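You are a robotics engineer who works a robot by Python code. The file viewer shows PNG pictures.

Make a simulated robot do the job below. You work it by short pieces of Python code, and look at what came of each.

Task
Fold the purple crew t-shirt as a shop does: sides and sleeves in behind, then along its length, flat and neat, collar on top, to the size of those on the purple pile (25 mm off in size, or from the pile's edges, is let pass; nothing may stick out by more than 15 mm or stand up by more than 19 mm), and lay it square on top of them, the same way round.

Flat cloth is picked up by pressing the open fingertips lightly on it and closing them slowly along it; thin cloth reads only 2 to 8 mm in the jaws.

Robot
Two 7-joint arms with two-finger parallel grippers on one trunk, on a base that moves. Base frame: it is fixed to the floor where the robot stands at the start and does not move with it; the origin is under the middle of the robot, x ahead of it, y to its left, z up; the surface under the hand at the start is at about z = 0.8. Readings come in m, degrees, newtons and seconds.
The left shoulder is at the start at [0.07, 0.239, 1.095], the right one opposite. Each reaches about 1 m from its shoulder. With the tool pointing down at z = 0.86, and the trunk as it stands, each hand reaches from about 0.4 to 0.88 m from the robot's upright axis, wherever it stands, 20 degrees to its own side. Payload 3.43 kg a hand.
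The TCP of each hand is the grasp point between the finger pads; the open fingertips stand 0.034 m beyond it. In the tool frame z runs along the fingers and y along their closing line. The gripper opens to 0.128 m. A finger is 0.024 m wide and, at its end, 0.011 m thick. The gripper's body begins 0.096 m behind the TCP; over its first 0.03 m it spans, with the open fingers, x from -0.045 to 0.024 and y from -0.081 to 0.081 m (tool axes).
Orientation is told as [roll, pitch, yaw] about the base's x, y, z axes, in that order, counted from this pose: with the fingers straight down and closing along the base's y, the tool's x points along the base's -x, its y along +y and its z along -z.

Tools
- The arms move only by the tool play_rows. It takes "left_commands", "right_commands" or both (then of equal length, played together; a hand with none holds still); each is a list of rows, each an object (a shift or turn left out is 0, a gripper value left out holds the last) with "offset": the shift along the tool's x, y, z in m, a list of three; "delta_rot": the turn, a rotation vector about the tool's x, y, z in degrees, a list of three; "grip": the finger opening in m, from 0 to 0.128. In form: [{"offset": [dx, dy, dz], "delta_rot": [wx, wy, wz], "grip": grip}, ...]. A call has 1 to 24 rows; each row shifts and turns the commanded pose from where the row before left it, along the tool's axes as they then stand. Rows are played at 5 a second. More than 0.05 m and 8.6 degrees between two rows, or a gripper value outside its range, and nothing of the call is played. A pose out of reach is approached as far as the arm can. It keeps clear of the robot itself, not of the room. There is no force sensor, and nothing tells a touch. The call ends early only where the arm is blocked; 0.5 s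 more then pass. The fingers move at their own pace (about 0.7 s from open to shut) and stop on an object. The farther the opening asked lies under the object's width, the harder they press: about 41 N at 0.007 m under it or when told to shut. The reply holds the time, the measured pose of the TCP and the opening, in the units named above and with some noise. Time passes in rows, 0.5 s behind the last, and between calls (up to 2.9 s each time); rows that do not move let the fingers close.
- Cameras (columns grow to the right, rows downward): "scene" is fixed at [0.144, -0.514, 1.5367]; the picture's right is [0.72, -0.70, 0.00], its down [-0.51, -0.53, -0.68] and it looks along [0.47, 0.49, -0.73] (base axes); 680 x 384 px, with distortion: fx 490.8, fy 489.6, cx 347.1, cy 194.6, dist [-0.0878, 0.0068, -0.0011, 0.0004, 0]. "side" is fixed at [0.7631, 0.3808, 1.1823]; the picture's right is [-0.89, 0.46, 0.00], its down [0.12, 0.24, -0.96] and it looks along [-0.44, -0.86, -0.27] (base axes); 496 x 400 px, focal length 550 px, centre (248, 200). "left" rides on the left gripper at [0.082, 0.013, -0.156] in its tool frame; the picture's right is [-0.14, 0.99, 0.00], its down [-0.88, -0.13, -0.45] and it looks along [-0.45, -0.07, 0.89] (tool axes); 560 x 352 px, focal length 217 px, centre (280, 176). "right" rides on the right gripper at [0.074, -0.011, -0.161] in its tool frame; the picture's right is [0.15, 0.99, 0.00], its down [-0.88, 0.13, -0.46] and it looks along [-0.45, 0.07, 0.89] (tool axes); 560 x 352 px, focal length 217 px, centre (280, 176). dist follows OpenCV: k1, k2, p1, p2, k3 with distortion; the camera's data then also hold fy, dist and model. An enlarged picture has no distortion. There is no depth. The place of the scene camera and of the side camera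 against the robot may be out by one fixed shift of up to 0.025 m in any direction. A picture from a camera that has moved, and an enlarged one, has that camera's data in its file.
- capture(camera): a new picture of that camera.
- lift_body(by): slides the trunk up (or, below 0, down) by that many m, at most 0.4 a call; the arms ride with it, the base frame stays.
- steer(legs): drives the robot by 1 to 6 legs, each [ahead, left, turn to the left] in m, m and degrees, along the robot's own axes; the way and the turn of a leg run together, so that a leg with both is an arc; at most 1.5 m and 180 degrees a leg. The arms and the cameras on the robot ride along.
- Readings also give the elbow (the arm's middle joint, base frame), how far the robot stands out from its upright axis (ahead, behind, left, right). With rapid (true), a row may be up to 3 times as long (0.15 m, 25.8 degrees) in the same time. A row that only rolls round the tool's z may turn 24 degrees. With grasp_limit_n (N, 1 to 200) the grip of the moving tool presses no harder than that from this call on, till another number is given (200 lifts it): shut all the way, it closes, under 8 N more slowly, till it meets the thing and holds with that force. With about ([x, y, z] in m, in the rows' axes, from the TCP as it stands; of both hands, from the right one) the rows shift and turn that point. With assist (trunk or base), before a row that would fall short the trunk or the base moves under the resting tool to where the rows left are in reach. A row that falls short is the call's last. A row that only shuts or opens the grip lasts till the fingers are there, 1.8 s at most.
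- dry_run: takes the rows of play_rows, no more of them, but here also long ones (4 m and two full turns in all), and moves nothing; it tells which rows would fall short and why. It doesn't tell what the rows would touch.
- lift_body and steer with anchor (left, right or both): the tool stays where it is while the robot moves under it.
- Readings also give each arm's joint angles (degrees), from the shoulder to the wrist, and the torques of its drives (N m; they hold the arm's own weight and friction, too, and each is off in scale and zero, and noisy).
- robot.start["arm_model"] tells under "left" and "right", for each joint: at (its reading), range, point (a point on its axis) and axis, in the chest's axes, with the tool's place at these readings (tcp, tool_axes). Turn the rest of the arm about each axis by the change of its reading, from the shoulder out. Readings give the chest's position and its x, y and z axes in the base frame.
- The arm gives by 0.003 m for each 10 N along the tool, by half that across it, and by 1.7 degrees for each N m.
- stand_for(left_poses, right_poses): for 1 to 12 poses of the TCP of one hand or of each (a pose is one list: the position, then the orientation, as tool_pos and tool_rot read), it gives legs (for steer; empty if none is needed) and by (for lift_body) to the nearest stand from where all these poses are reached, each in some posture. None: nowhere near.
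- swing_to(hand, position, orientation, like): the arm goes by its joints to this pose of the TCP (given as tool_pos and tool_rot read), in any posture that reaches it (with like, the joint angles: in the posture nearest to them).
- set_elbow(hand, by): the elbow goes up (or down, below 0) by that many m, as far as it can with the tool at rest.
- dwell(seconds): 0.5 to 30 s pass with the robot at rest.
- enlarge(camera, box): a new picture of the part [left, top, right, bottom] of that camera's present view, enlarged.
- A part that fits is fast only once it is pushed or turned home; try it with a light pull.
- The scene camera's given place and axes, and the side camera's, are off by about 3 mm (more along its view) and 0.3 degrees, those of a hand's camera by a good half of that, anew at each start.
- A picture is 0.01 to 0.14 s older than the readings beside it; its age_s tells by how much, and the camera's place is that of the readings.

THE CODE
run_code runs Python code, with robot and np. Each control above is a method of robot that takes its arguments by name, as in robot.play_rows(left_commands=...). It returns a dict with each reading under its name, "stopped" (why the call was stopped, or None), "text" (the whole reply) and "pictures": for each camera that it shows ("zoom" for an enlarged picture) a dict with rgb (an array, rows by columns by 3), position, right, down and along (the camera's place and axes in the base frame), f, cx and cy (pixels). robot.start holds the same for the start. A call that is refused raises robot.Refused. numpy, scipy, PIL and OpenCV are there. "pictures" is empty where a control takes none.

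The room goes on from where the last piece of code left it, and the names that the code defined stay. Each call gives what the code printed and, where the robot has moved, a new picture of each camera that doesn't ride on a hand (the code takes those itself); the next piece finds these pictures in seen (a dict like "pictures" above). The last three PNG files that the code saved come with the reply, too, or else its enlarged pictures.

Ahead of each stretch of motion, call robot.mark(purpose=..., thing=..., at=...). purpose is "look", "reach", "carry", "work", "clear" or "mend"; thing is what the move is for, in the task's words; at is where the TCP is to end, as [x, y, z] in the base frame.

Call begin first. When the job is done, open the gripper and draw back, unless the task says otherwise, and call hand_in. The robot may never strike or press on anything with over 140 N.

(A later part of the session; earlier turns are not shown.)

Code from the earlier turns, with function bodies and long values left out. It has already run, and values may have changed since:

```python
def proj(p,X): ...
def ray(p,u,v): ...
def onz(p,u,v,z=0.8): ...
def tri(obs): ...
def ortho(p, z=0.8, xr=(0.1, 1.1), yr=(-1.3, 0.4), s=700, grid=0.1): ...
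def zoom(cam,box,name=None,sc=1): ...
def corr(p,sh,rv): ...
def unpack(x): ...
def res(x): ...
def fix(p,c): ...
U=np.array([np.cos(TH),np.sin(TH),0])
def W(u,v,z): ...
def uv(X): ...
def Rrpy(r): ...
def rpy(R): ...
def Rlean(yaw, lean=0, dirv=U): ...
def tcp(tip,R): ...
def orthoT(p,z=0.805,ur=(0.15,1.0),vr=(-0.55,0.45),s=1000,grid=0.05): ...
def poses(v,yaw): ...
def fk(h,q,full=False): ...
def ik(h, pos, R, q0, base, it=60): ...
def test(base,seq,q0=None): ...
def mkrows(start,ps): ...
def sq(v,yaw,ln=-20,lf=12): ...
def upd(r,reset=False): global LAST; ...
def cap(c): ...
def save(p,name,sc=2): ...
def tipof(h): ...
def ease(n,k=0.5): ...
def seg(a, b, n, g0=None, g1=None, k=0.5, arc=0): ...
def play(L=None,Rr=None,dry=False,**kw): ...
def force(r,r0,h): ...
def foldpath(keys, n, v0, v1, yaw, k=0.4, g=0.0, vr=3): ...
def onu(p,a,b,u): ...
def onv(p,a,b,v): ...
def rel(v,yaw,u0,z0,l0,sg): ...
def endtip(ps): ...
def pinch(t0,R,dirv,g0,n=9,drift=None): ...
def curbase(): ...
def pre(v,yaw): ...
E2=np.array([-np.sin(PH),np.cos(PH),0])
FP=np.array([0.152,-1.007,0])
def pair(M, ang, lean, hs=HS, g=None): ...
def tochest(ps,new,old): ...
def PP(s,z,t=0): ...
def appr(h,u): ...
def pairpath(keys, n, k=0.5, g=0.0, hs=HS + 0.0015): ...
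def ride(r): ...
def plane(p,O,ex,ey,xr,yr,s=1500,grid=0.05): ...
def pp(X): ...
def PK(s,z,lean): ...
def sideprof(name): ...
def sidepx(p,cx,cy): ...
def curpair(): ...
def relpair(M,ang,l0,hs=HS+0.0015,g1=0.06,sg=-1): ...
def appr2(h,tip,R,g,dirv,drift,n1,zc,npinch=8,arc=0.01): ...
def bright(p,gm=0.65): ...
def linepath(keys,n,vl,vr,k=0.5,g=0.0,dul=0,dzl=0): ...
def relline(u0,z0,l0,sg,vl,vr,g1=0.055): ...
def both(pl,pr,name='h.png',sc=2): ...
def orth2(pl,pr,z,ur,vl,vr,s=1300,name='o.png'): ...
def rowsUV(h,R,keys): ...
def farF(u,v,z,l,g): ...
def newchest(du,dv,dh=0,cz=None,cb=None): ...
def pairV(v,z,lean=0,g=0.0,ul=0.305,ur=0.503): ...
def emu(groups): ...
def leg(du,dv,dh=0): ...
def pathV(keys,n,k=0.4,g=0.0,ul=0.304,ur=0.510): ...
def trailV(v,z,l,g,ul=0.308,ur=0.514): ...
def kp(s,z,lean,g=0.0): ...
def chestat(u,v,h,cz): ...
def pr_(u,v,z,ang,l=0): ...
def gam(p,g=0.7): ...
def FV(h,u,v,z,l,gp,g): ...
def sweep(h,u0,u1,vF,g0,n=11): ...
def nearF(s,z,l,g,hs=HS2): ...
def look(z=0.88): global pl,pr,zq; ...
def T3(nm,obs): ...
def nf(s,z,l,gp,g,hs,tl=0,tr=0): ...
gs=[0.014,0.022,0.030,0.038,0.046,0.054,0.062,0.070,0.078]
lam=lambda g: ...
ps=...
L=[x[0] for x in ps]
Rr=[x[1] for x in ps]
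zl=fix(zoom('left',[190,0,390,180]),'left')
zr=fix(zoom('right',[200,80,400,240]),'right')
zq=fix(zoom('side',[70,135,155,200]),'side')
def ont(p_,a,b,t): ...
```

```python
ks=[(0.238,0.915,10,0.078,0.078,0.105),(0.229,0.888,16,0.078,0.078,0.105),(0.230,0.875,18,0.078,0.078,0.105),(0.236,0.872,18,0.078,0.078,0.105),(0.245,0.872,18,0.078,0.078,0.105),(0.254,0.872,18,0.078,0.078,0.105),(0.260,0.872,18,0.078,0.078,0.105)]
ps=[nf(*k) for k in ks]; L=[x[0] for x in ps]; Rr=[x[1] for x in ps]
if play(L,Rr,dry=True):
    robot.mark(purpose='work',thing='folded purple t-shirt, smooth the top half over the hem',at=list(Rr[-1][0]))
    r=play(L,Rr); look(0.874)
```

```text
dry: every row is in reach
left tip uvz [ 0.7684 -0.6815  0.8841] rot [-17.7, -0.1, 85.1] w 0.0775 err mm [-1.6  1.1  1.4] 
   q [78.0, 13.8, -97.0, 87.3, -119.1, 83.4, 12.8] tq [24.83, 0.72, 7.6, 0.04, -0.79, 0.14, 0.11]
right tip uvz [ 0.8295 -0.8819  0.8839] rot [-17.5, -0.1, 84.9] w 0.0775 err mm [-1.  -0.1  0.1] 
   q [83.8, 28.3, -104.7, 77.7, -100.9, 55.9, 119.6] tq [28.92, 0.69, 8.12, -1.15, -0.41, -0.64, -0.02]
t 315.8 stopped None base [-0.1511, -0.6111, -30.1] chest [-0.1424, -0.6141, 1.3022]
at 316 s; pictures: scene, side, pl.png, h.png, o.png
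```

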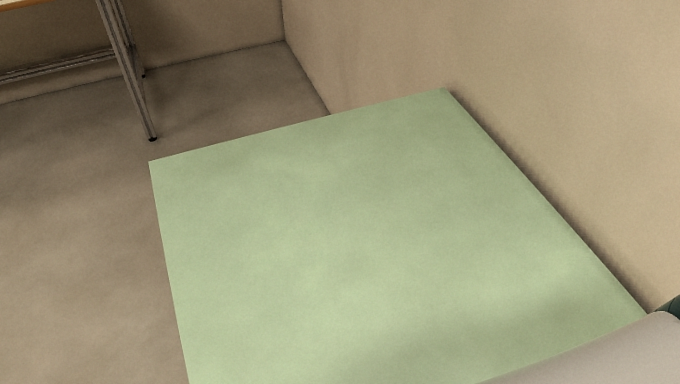

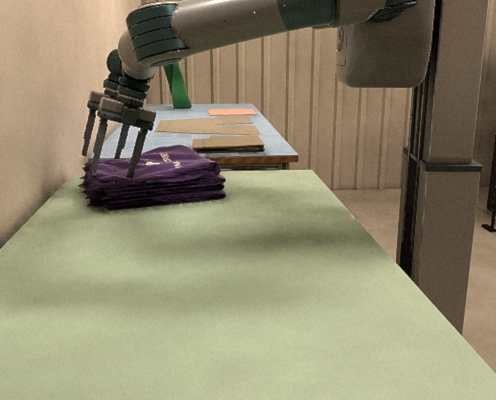

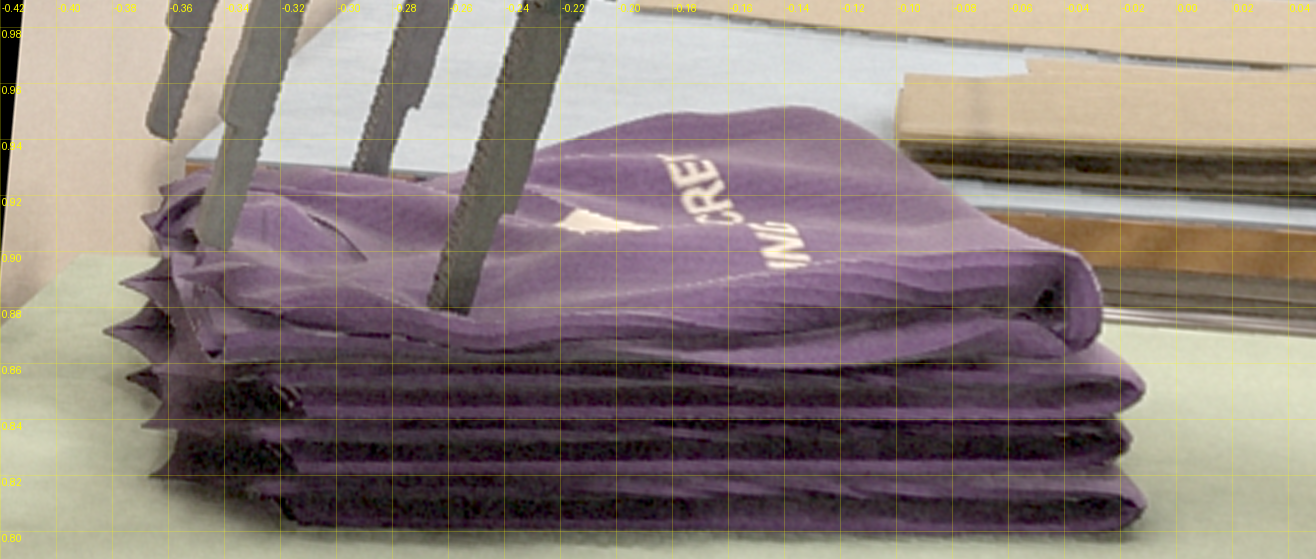

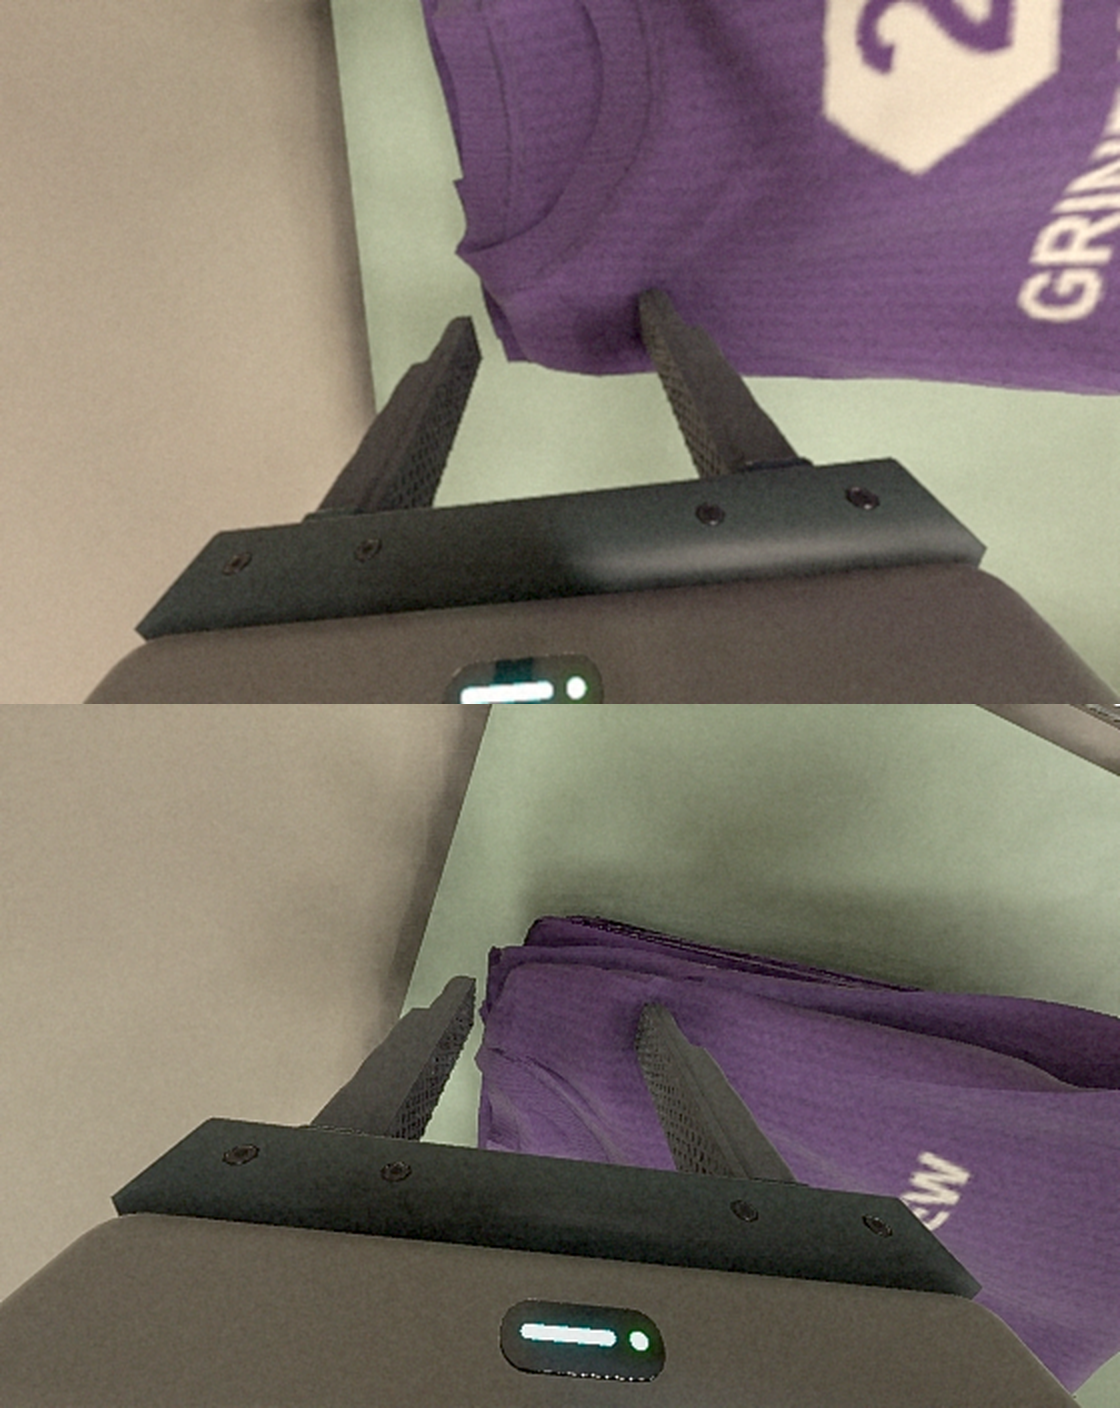

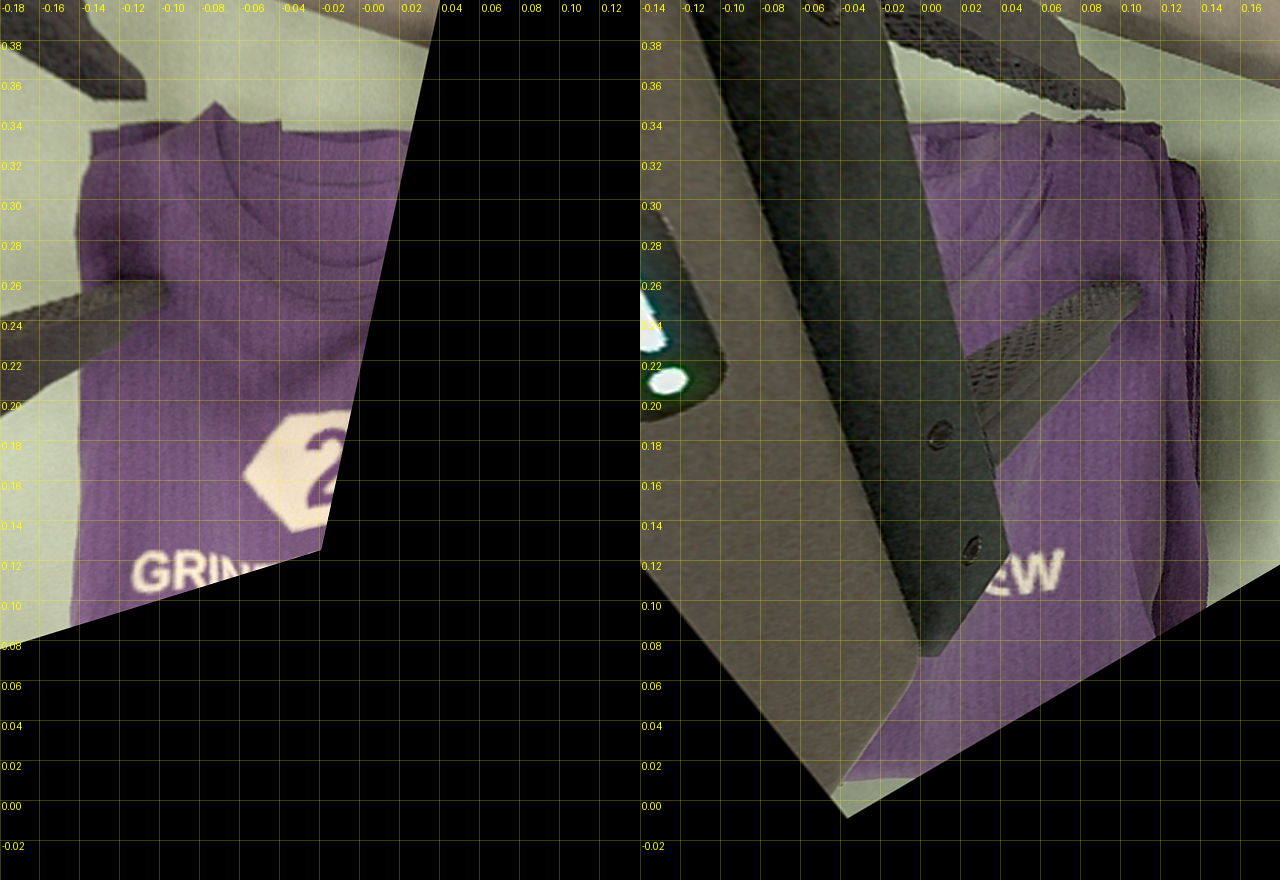

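```python
s0=0.266; hs=0.105
def pin(l,gp,g,z=0.8660): 
    return nf(s0,z+max(0,0.008*np.sin(np.radians(l))),l,gp,g,hs)
ps=[nf(0.264,0.872,25,0.074,0.072,hs),nf(s0,0.8715,32,0.058,0.056,hs),pin(35,0.036,0.036),pin(33,0.018,0.018),pin(26,0.014,0.014),pin(18.5,0.014,0.014),pin(11,0.014,0.014),pin(5,0.014,0.014)]
gs=[0.022,0.031,0.040,0.049,0.058,0.067,0.076,0.085]
lam=lambda g: float(np.interp(g,[0.014,0.026,0.036,0.046,0.058,0.068,0.078,0.088],[4,4,3.1,2.3,1.3,0,-1.5,-2]))
for g in gs:
    gp=min(0.085,g+0.006); ps.append(pin(lam(gp),gp,g,0.8655))
ps+=[pin(-2,0.085,0.085,0.8655),nf(s0,0.88,0,0.085,0.085,hs),nf(0.26,0.908,2,0.085,0.085,hs),nf(0.235,0.938,3,0.085,0.085,hs),nf(0.20,0.955,2,0.08,0.08,hs),nf(0.17,0.962,1,0.07,0.07,hs)]
L=[x[0] for x in ps]; Rr=[x[1] for x in ps]; print(len(L))
if play(L,Rr,dry=True):
    robot.mark(purpose='work',thing='folded purple t-shirt, smooth the shoulders flat over the hem',at=list(Rr[16][0]))
    r=play(L,Rr); look(0.876)
```

```text
22
dry: every row is in reach
left tip uvz [ 0.6805 -0.7094  0.9623] rot [-1.0, 0.0, 85.1] w 0.0698 err mm [-1.8  0.8  1. ] 
   q [81.4, 14.7, -88.4, 93.7, -99.5, 90.2, 14.0] tq [25.44, -0.01, 8.19, -0.24, -0.22, -0.13, -0.01]
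right tip uvz [ 0.7418 -0.9096  0.9625] rot [-0.9, 0.0, 85.1] w 0.0703 err mm [-1.  -0.3  0.1] 
   q [93.8, 31.6, -106.8, 85.6, -86.2, 74.6, 118.1] tq [28.72, -0.18, 8.04, -2.15, -0.07, 0.02, -0.08]
t 321.2 stopped None base [-0.1511, -0.6111, -30.1] chest [-0.1423, -0.6144, 1.3018]
at 321 s; pictures: scene, side, pl.png, h.png, o.png
```

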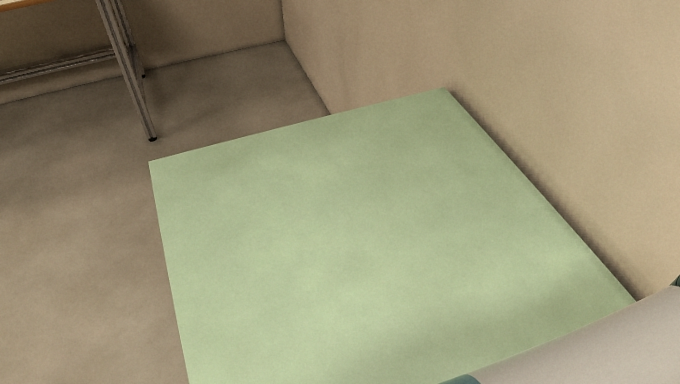

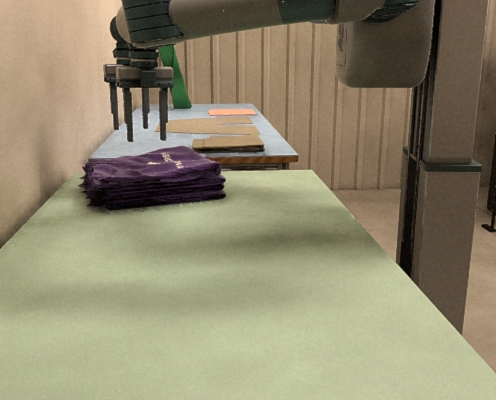

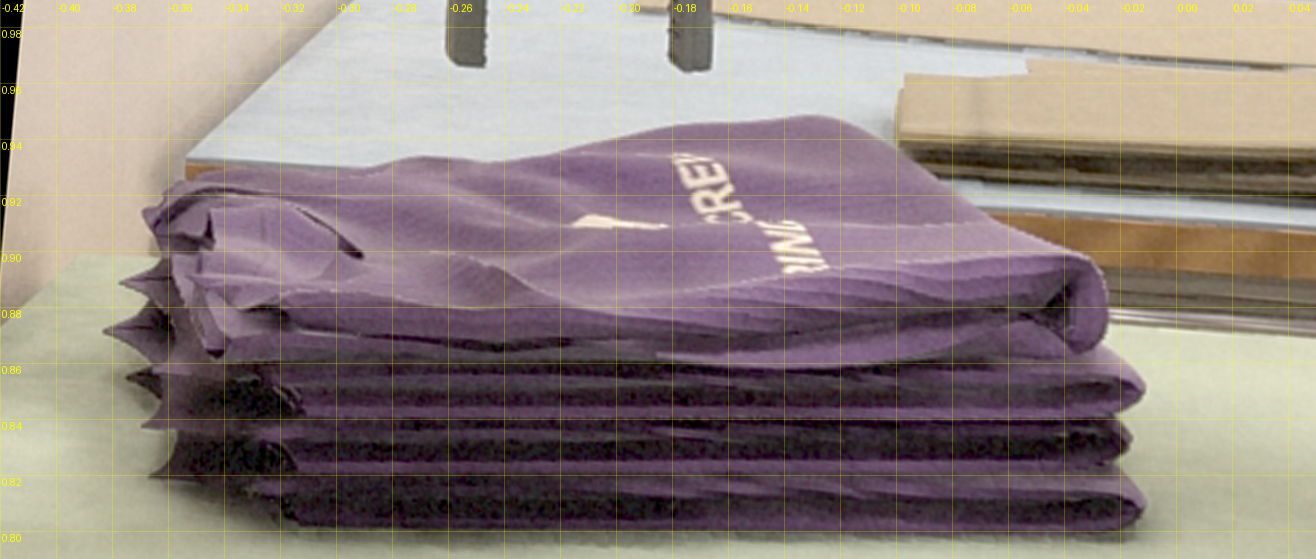

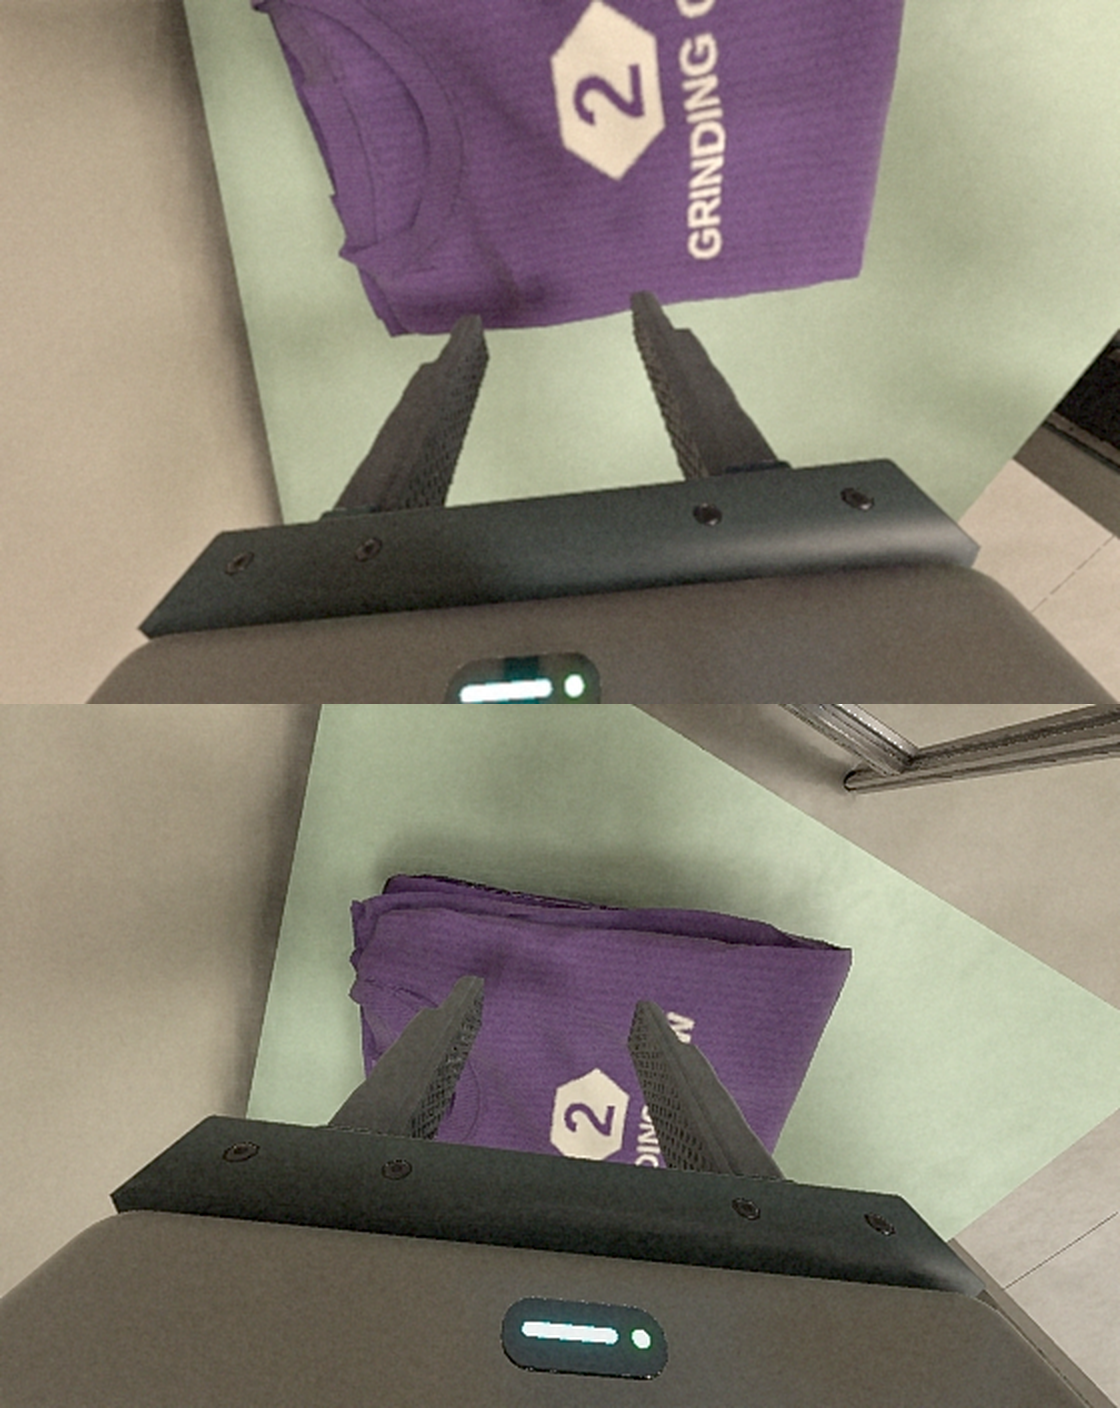

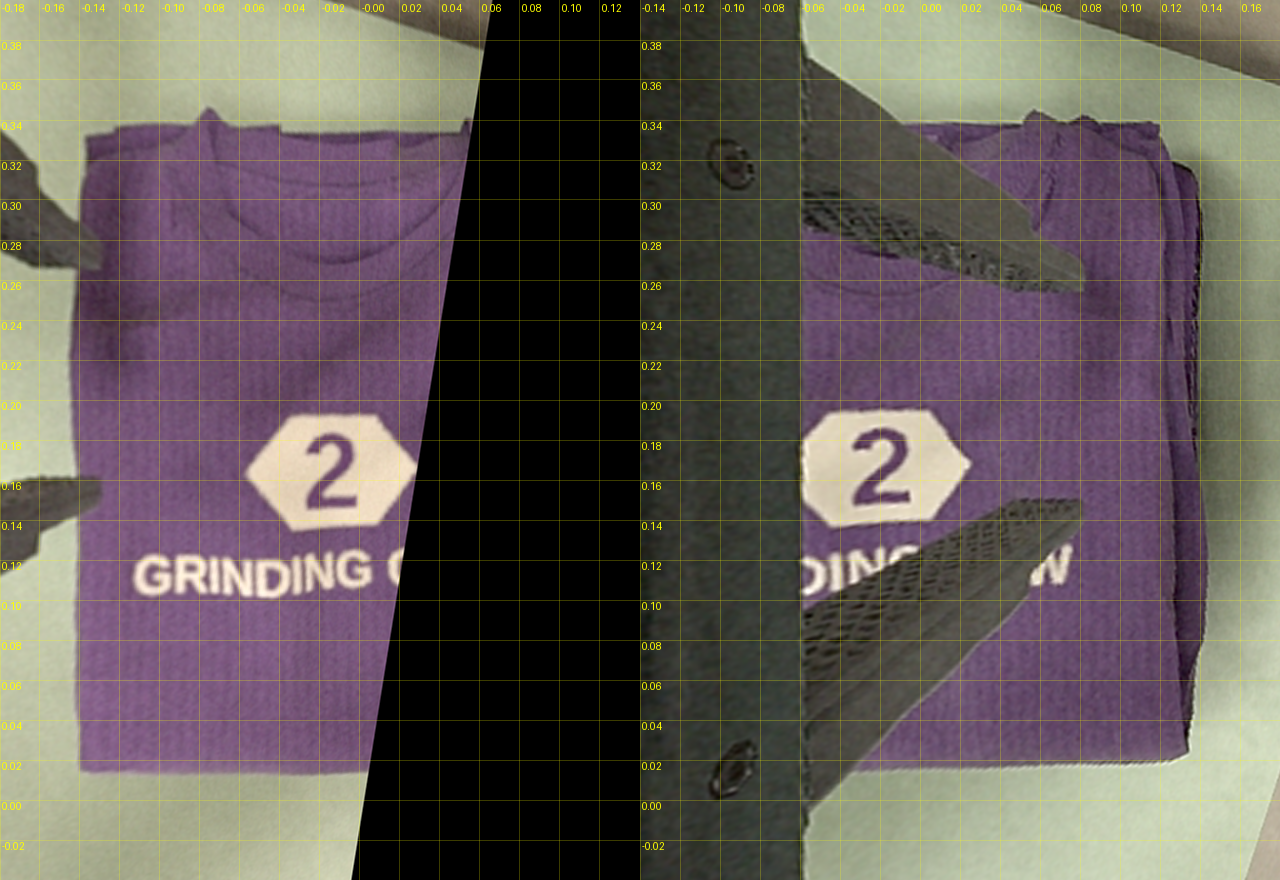

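```python
zl=fix(zoom('left',[110,0,290,180]),'left'); save(gam(zl),'zl.png',2.4)
zr=fix(zoom('right',[160,75,290,195]),'right'); save(gam(zr),'zr.png',2.4)
zq=fix(zoom('side',[70,135,155,200]),'side'); save(gam(zq,0.5),'zq.png',2.4)
```

```text
at 321 s; pictures: zl.png, zr.png, zq.png
```

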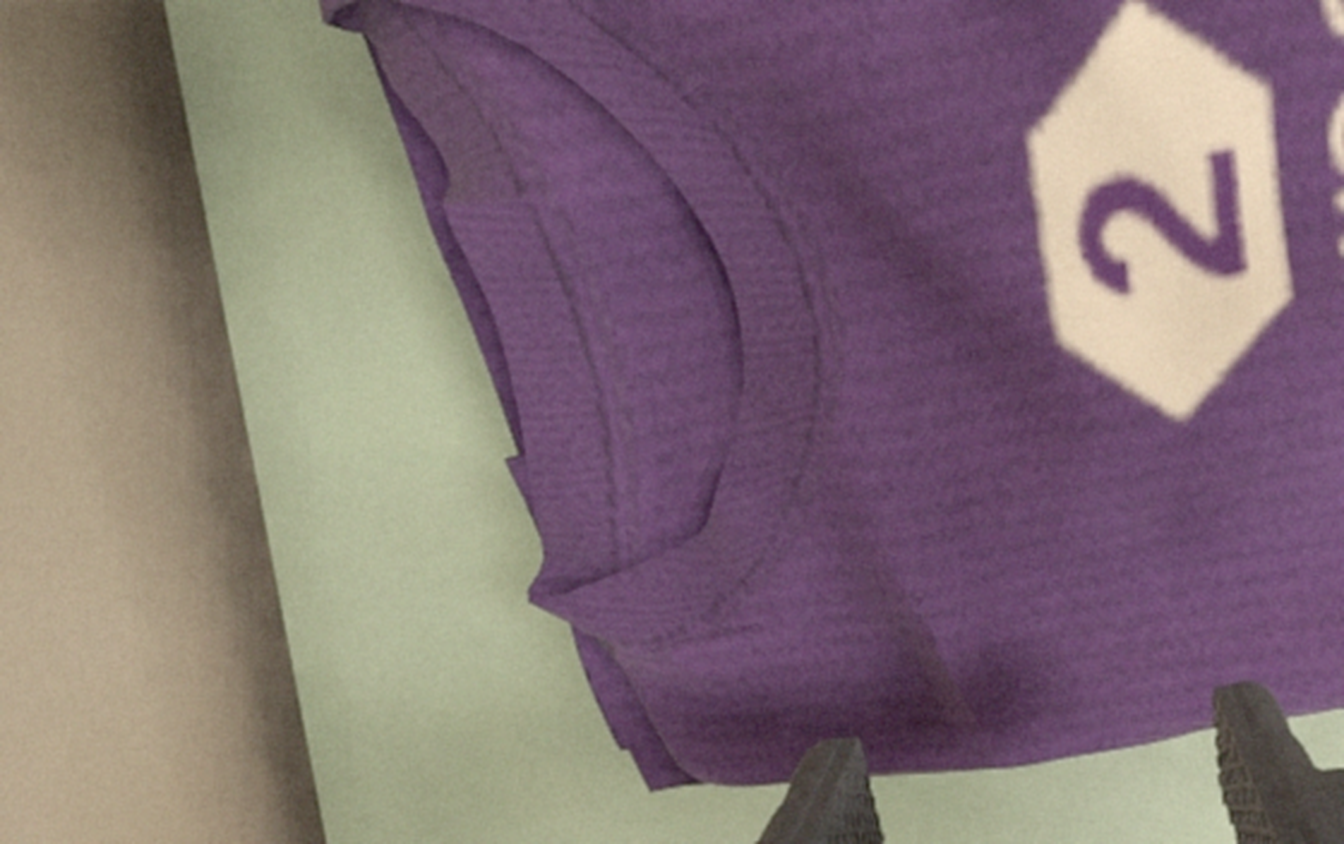

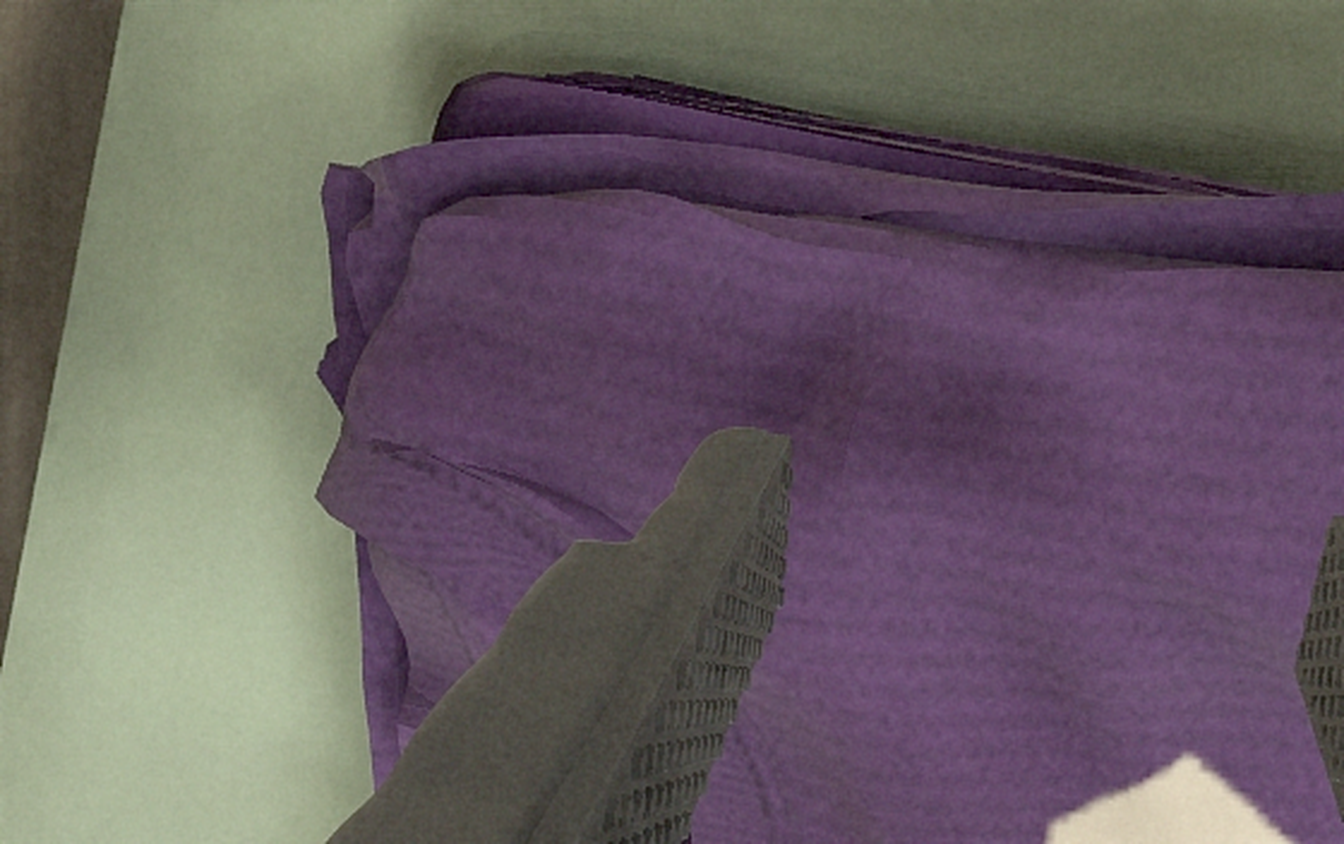

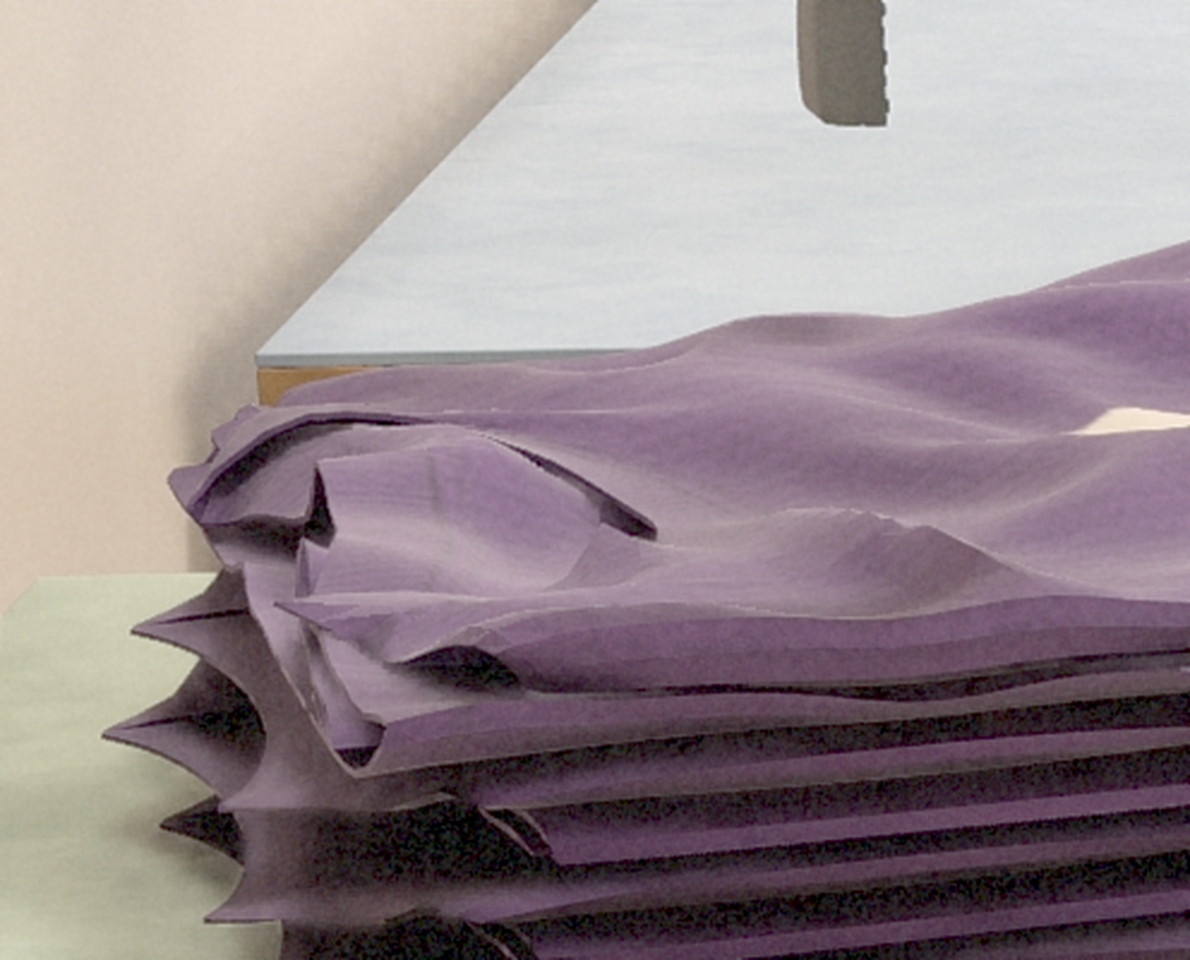

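```python
hs=0.112
ks=[(0.20,0.955,0,0.066,0.066),(0.24,0.94,-1,0.06,0.06),(0.273,0.92,-3,0.056,0.056),(0.290,0.898,-5,0.056,0.056),(0.292,0.88,-6,0.056,0.056),(0.292,0.870,-6.5,0.056,0.056),(0.292,0.865,-6.5,0.056,0.056),
    (0.294,0.865,-6.5,0.049,0.052),(0.297,0.865,-6.5,0.043,0.046),(0.301,0.865,-6.5,0.037,0.04),(0.304,0.865,-6.5,0.032,0.034),(0.307,0.865,-6.5,0.029,0.029),(0.307,0.865,-6.5,0.029,0.029)]
ps=[nf(*k,hs) for k in ks]; L=[x[0] for x in ps]; Rr=[x[1] for x in ps]
R_=Rr[6][1]; c_=Rr[6][0]; print('body corner u',max((c_+R_@np.array([x,y,z]))@U for x in(-0.045,0.024) for y in(-0.081,0.081) for z in(-0.096,-0.126)))
if play(L,Rr,dry=True):
    robot.mark(purpose='work',thing='folded purple t-shirt, square shoulders and hem',at=list(Rr[-1][0]))
    r=play(L,Rr); look(0.872)
```

```text
body corner u 0.9557940840168605
dry: right hand would fall short: row 6 (row 6: the arm is stretched; short by 0.007 m and 0.0 degrees; the last pose is in reach with the trunk moved by -0.05 m; with assist the robot looks for a place from which the rows are in reach)
at 321 s; pictures: scene, side
```

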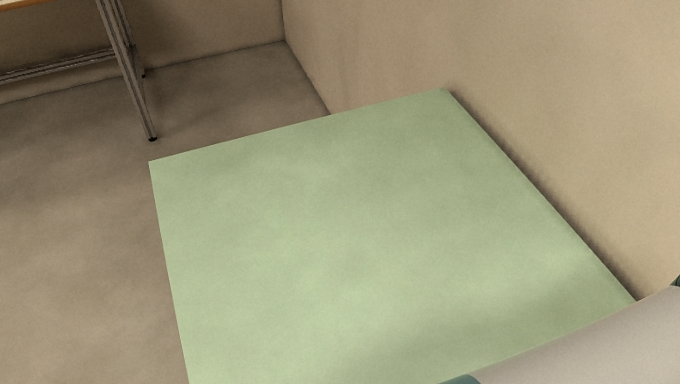

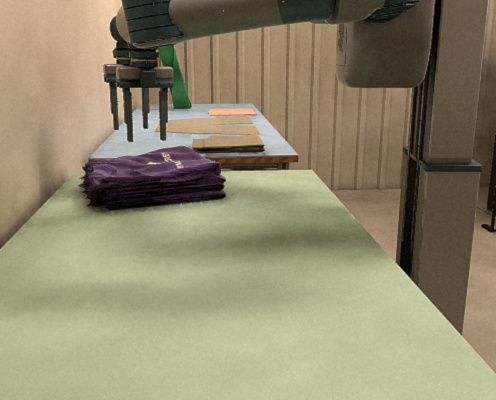

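```python
ks=[(0.195,0.913,0,0.066,0.066),(0.235,0.912,-1,0.06,0.06),(0.27,0.907,-3,0.056,0.056),(0.289,0.896,-5,0.056,0.056),(0.292,0.88,-6,0.056,0.056),(0.292,0.870,-6,0.056,0.056),(0.292,0.865,-6,0.056,0.056),
    (0.294,0.865,-6,0.049,0.052),(0.297,0.865,-6,0.043,0.046),(0.301,0.865,-6,0.037,0.04),(0.304,0.865,-6,0.032,0.034),(0.307,0.865,-6,0.029,0.029),(0.307,0.865,-6,0.029,0.029)]
ps=[nf(*k,hs) for k in ks]; L=[x[0] for x in ps]; Rr=[x[1] for x in ps]
if emu([(newchest(0,0,0,1.25),ps)]):
    robot.mark(purpose='work',thing='folded purple t-shirt, square shoulders and hem',at=list(Rr[-1][0]))
    r=robot.lift_body(by=-0.05); print(r['stopped']); ride(r)
    if play(L,Rr,dry=True):
        r=play(L,Rr); look(0.872)
```

```text
dry: every row is in reach
None
left tip uvz [ 0.6814 -0.7093  0.9126] rot [-1.1, 0.0, 85.1] w 0.0698 err mm [-1.5  1.6  1.3] 
   q [82.2, 14.8, -88.9, 93.7, -98.8, 89.8, 14.0] tq [24.58, -0.08, 8.27, 0.37, -0.27, -0.11, -0.06]
right tip uvz [ 0.7414 -0.9098  0.9129] rot [-0.9, -0.1, 85.1] w 0.0703 err mm [-0.3  0.   0.2] 
   q [94.6, 31.6, -107.6, 85.8, -85.5, 74.3, 118.0] tq [28.06, -0.87, 7.68, -2.26, -0.16, -0.06, -0.08]
t 322.4 stopped None base [-0.1511, -0.6111, -30.1] chest [-0.1423, -0.6143, 1.2487]
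dry: every row is in reach
left tip uvz [ 0.7885 -0.6672  0.8644] rot [6.4, -0.2, 84.9] w 0.0293 err mm [-2.6  1.4  2.2] 
   q [78.9, 13.3, -87.5, 65.1, -93.8, 86.9, -13.6] tq [26.84, 1.16, 6.0, -0.26, -0.63, -0.03, -0.01]
right tip uvz [ 0.8576 -0.8809  0.8635] rot [6.4, 0.1, 85.2] w 0.0287 err mm [1.7 0.3 0.2] 
   q [84.2, 3.0, -105.1, 25.0, -78.9, 84.4, 86.5] tq [31.35, -1.27, 2.9, -2.82, -0.13, -0.52, -0.04]
t 327.6 stopped None base [-0.1511, -0.6111, -30.1] chest [-0.1425, -0.6132, 1.2488]
at 328 s; pictures: scene, side, pl.png, h.png, o.png
```

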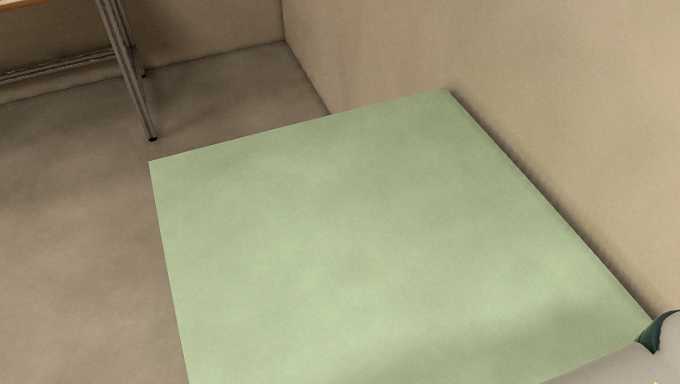

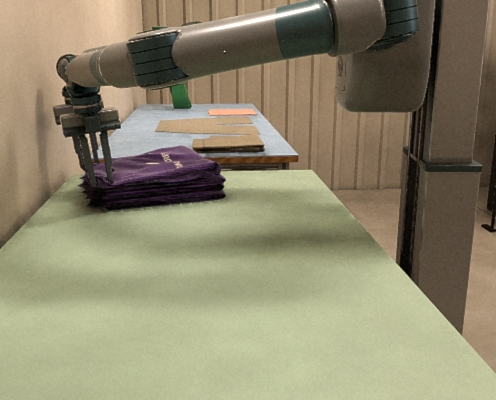

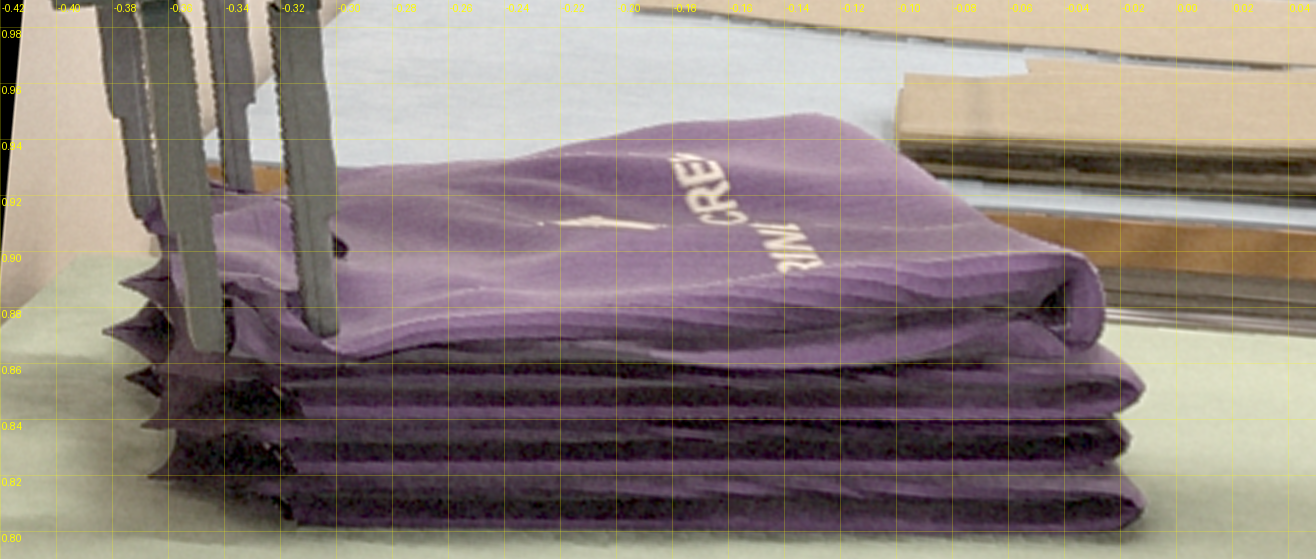

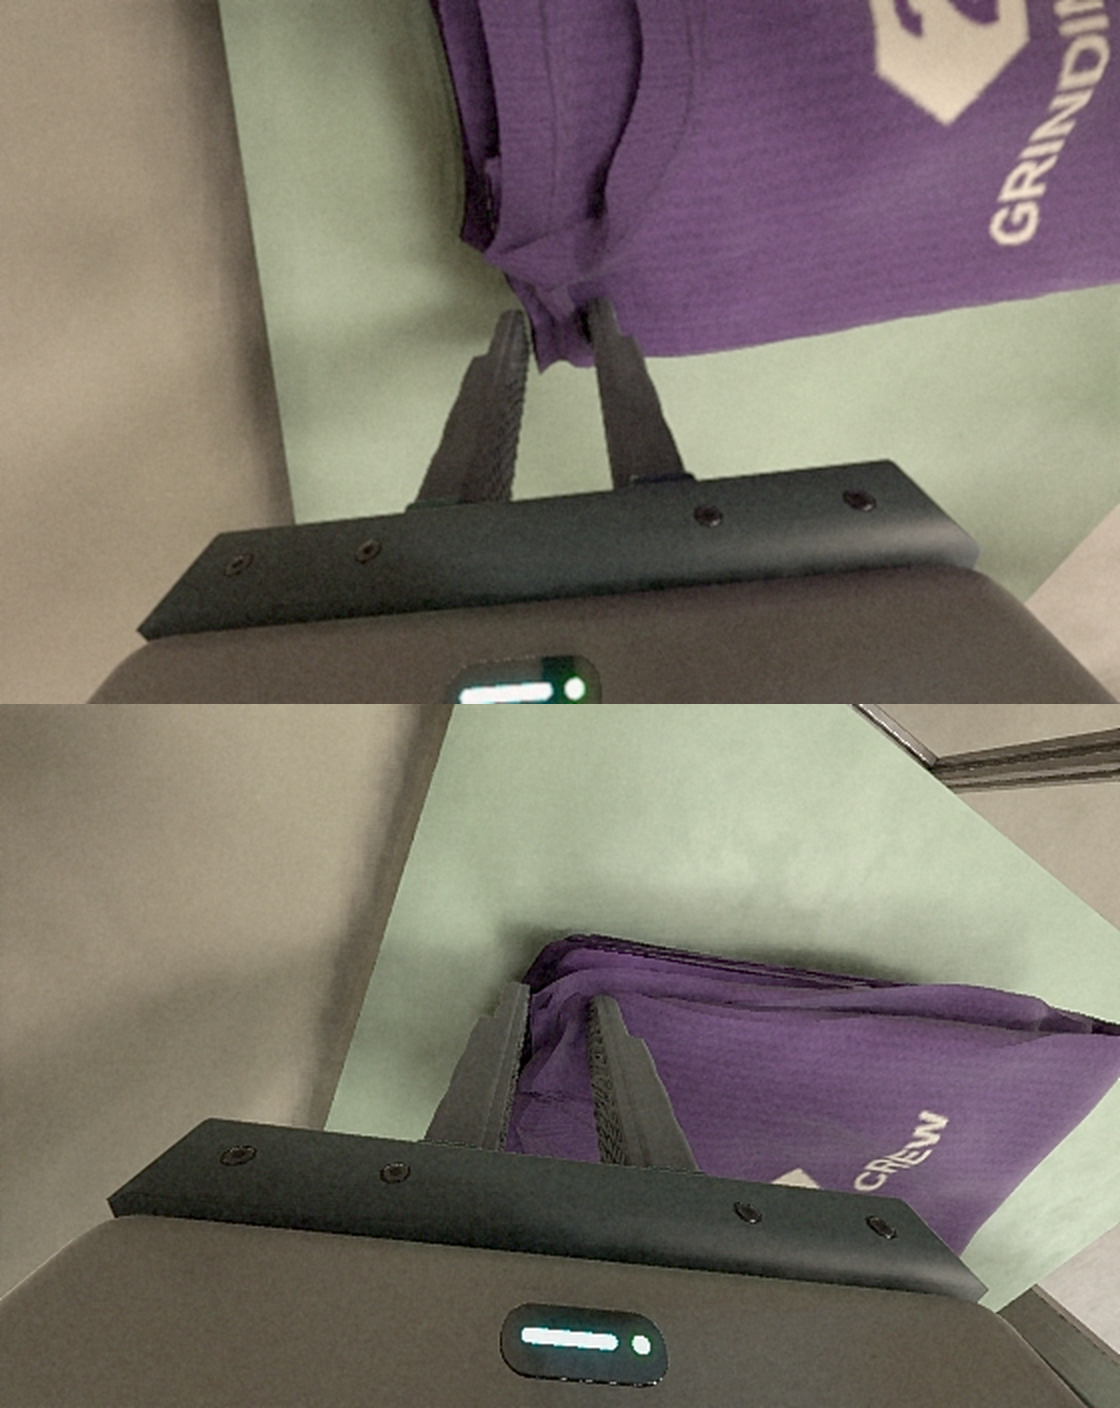

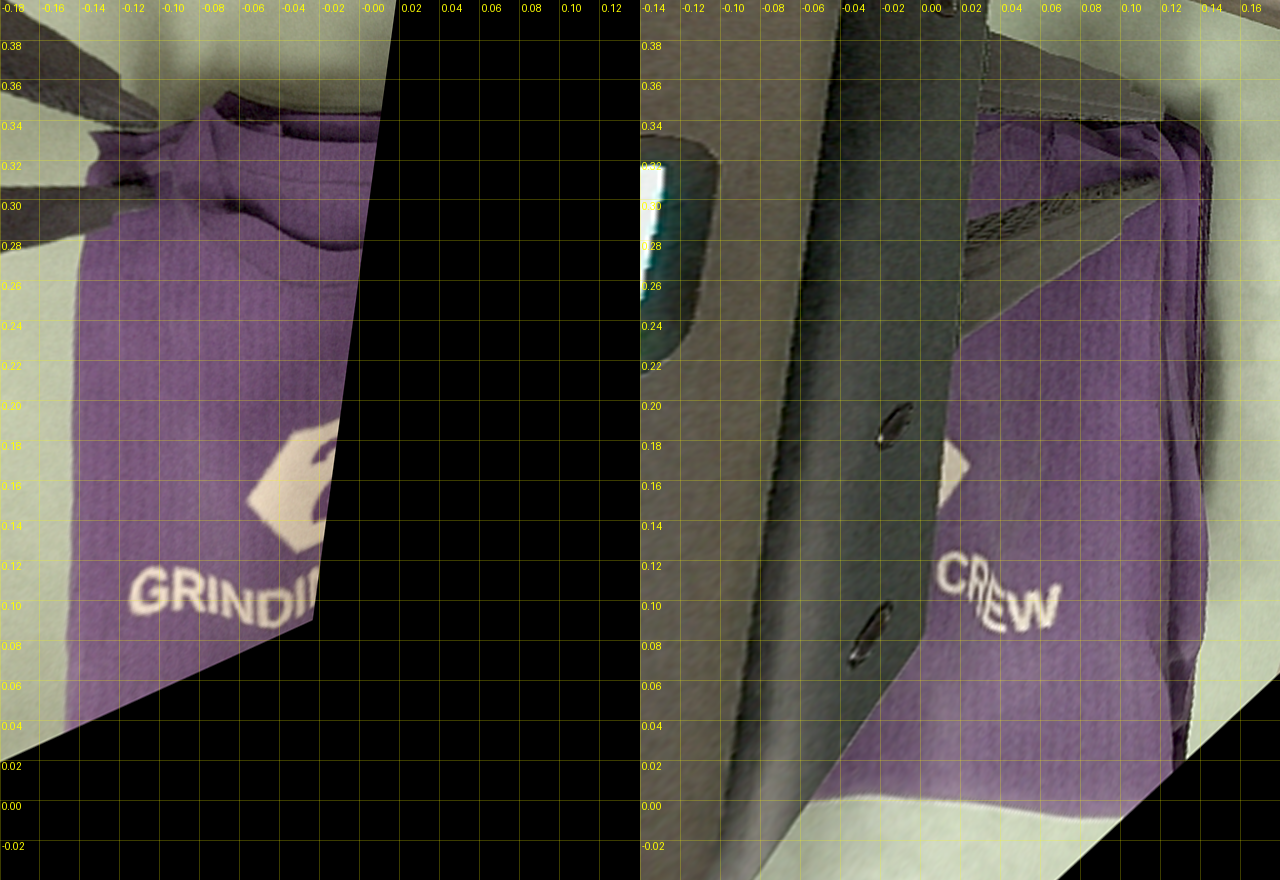

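```python
zl=fix(zoom('left',[225,100,335,200]),'left'); save(gam(zl,0.55),'zl.png',2.2)
zr=fix(zoom('right',[240,105,340,215]),'right'); save(gam(zr,0.55),'zr.png',2.2)
zq=fix(zoom('side',[70,150,135,200]),'side'); save(gam(zq,0.5),'zq.png',2.2)
```

```text
at 328 s; pictures: zl.png, zr.png, zq.png
```

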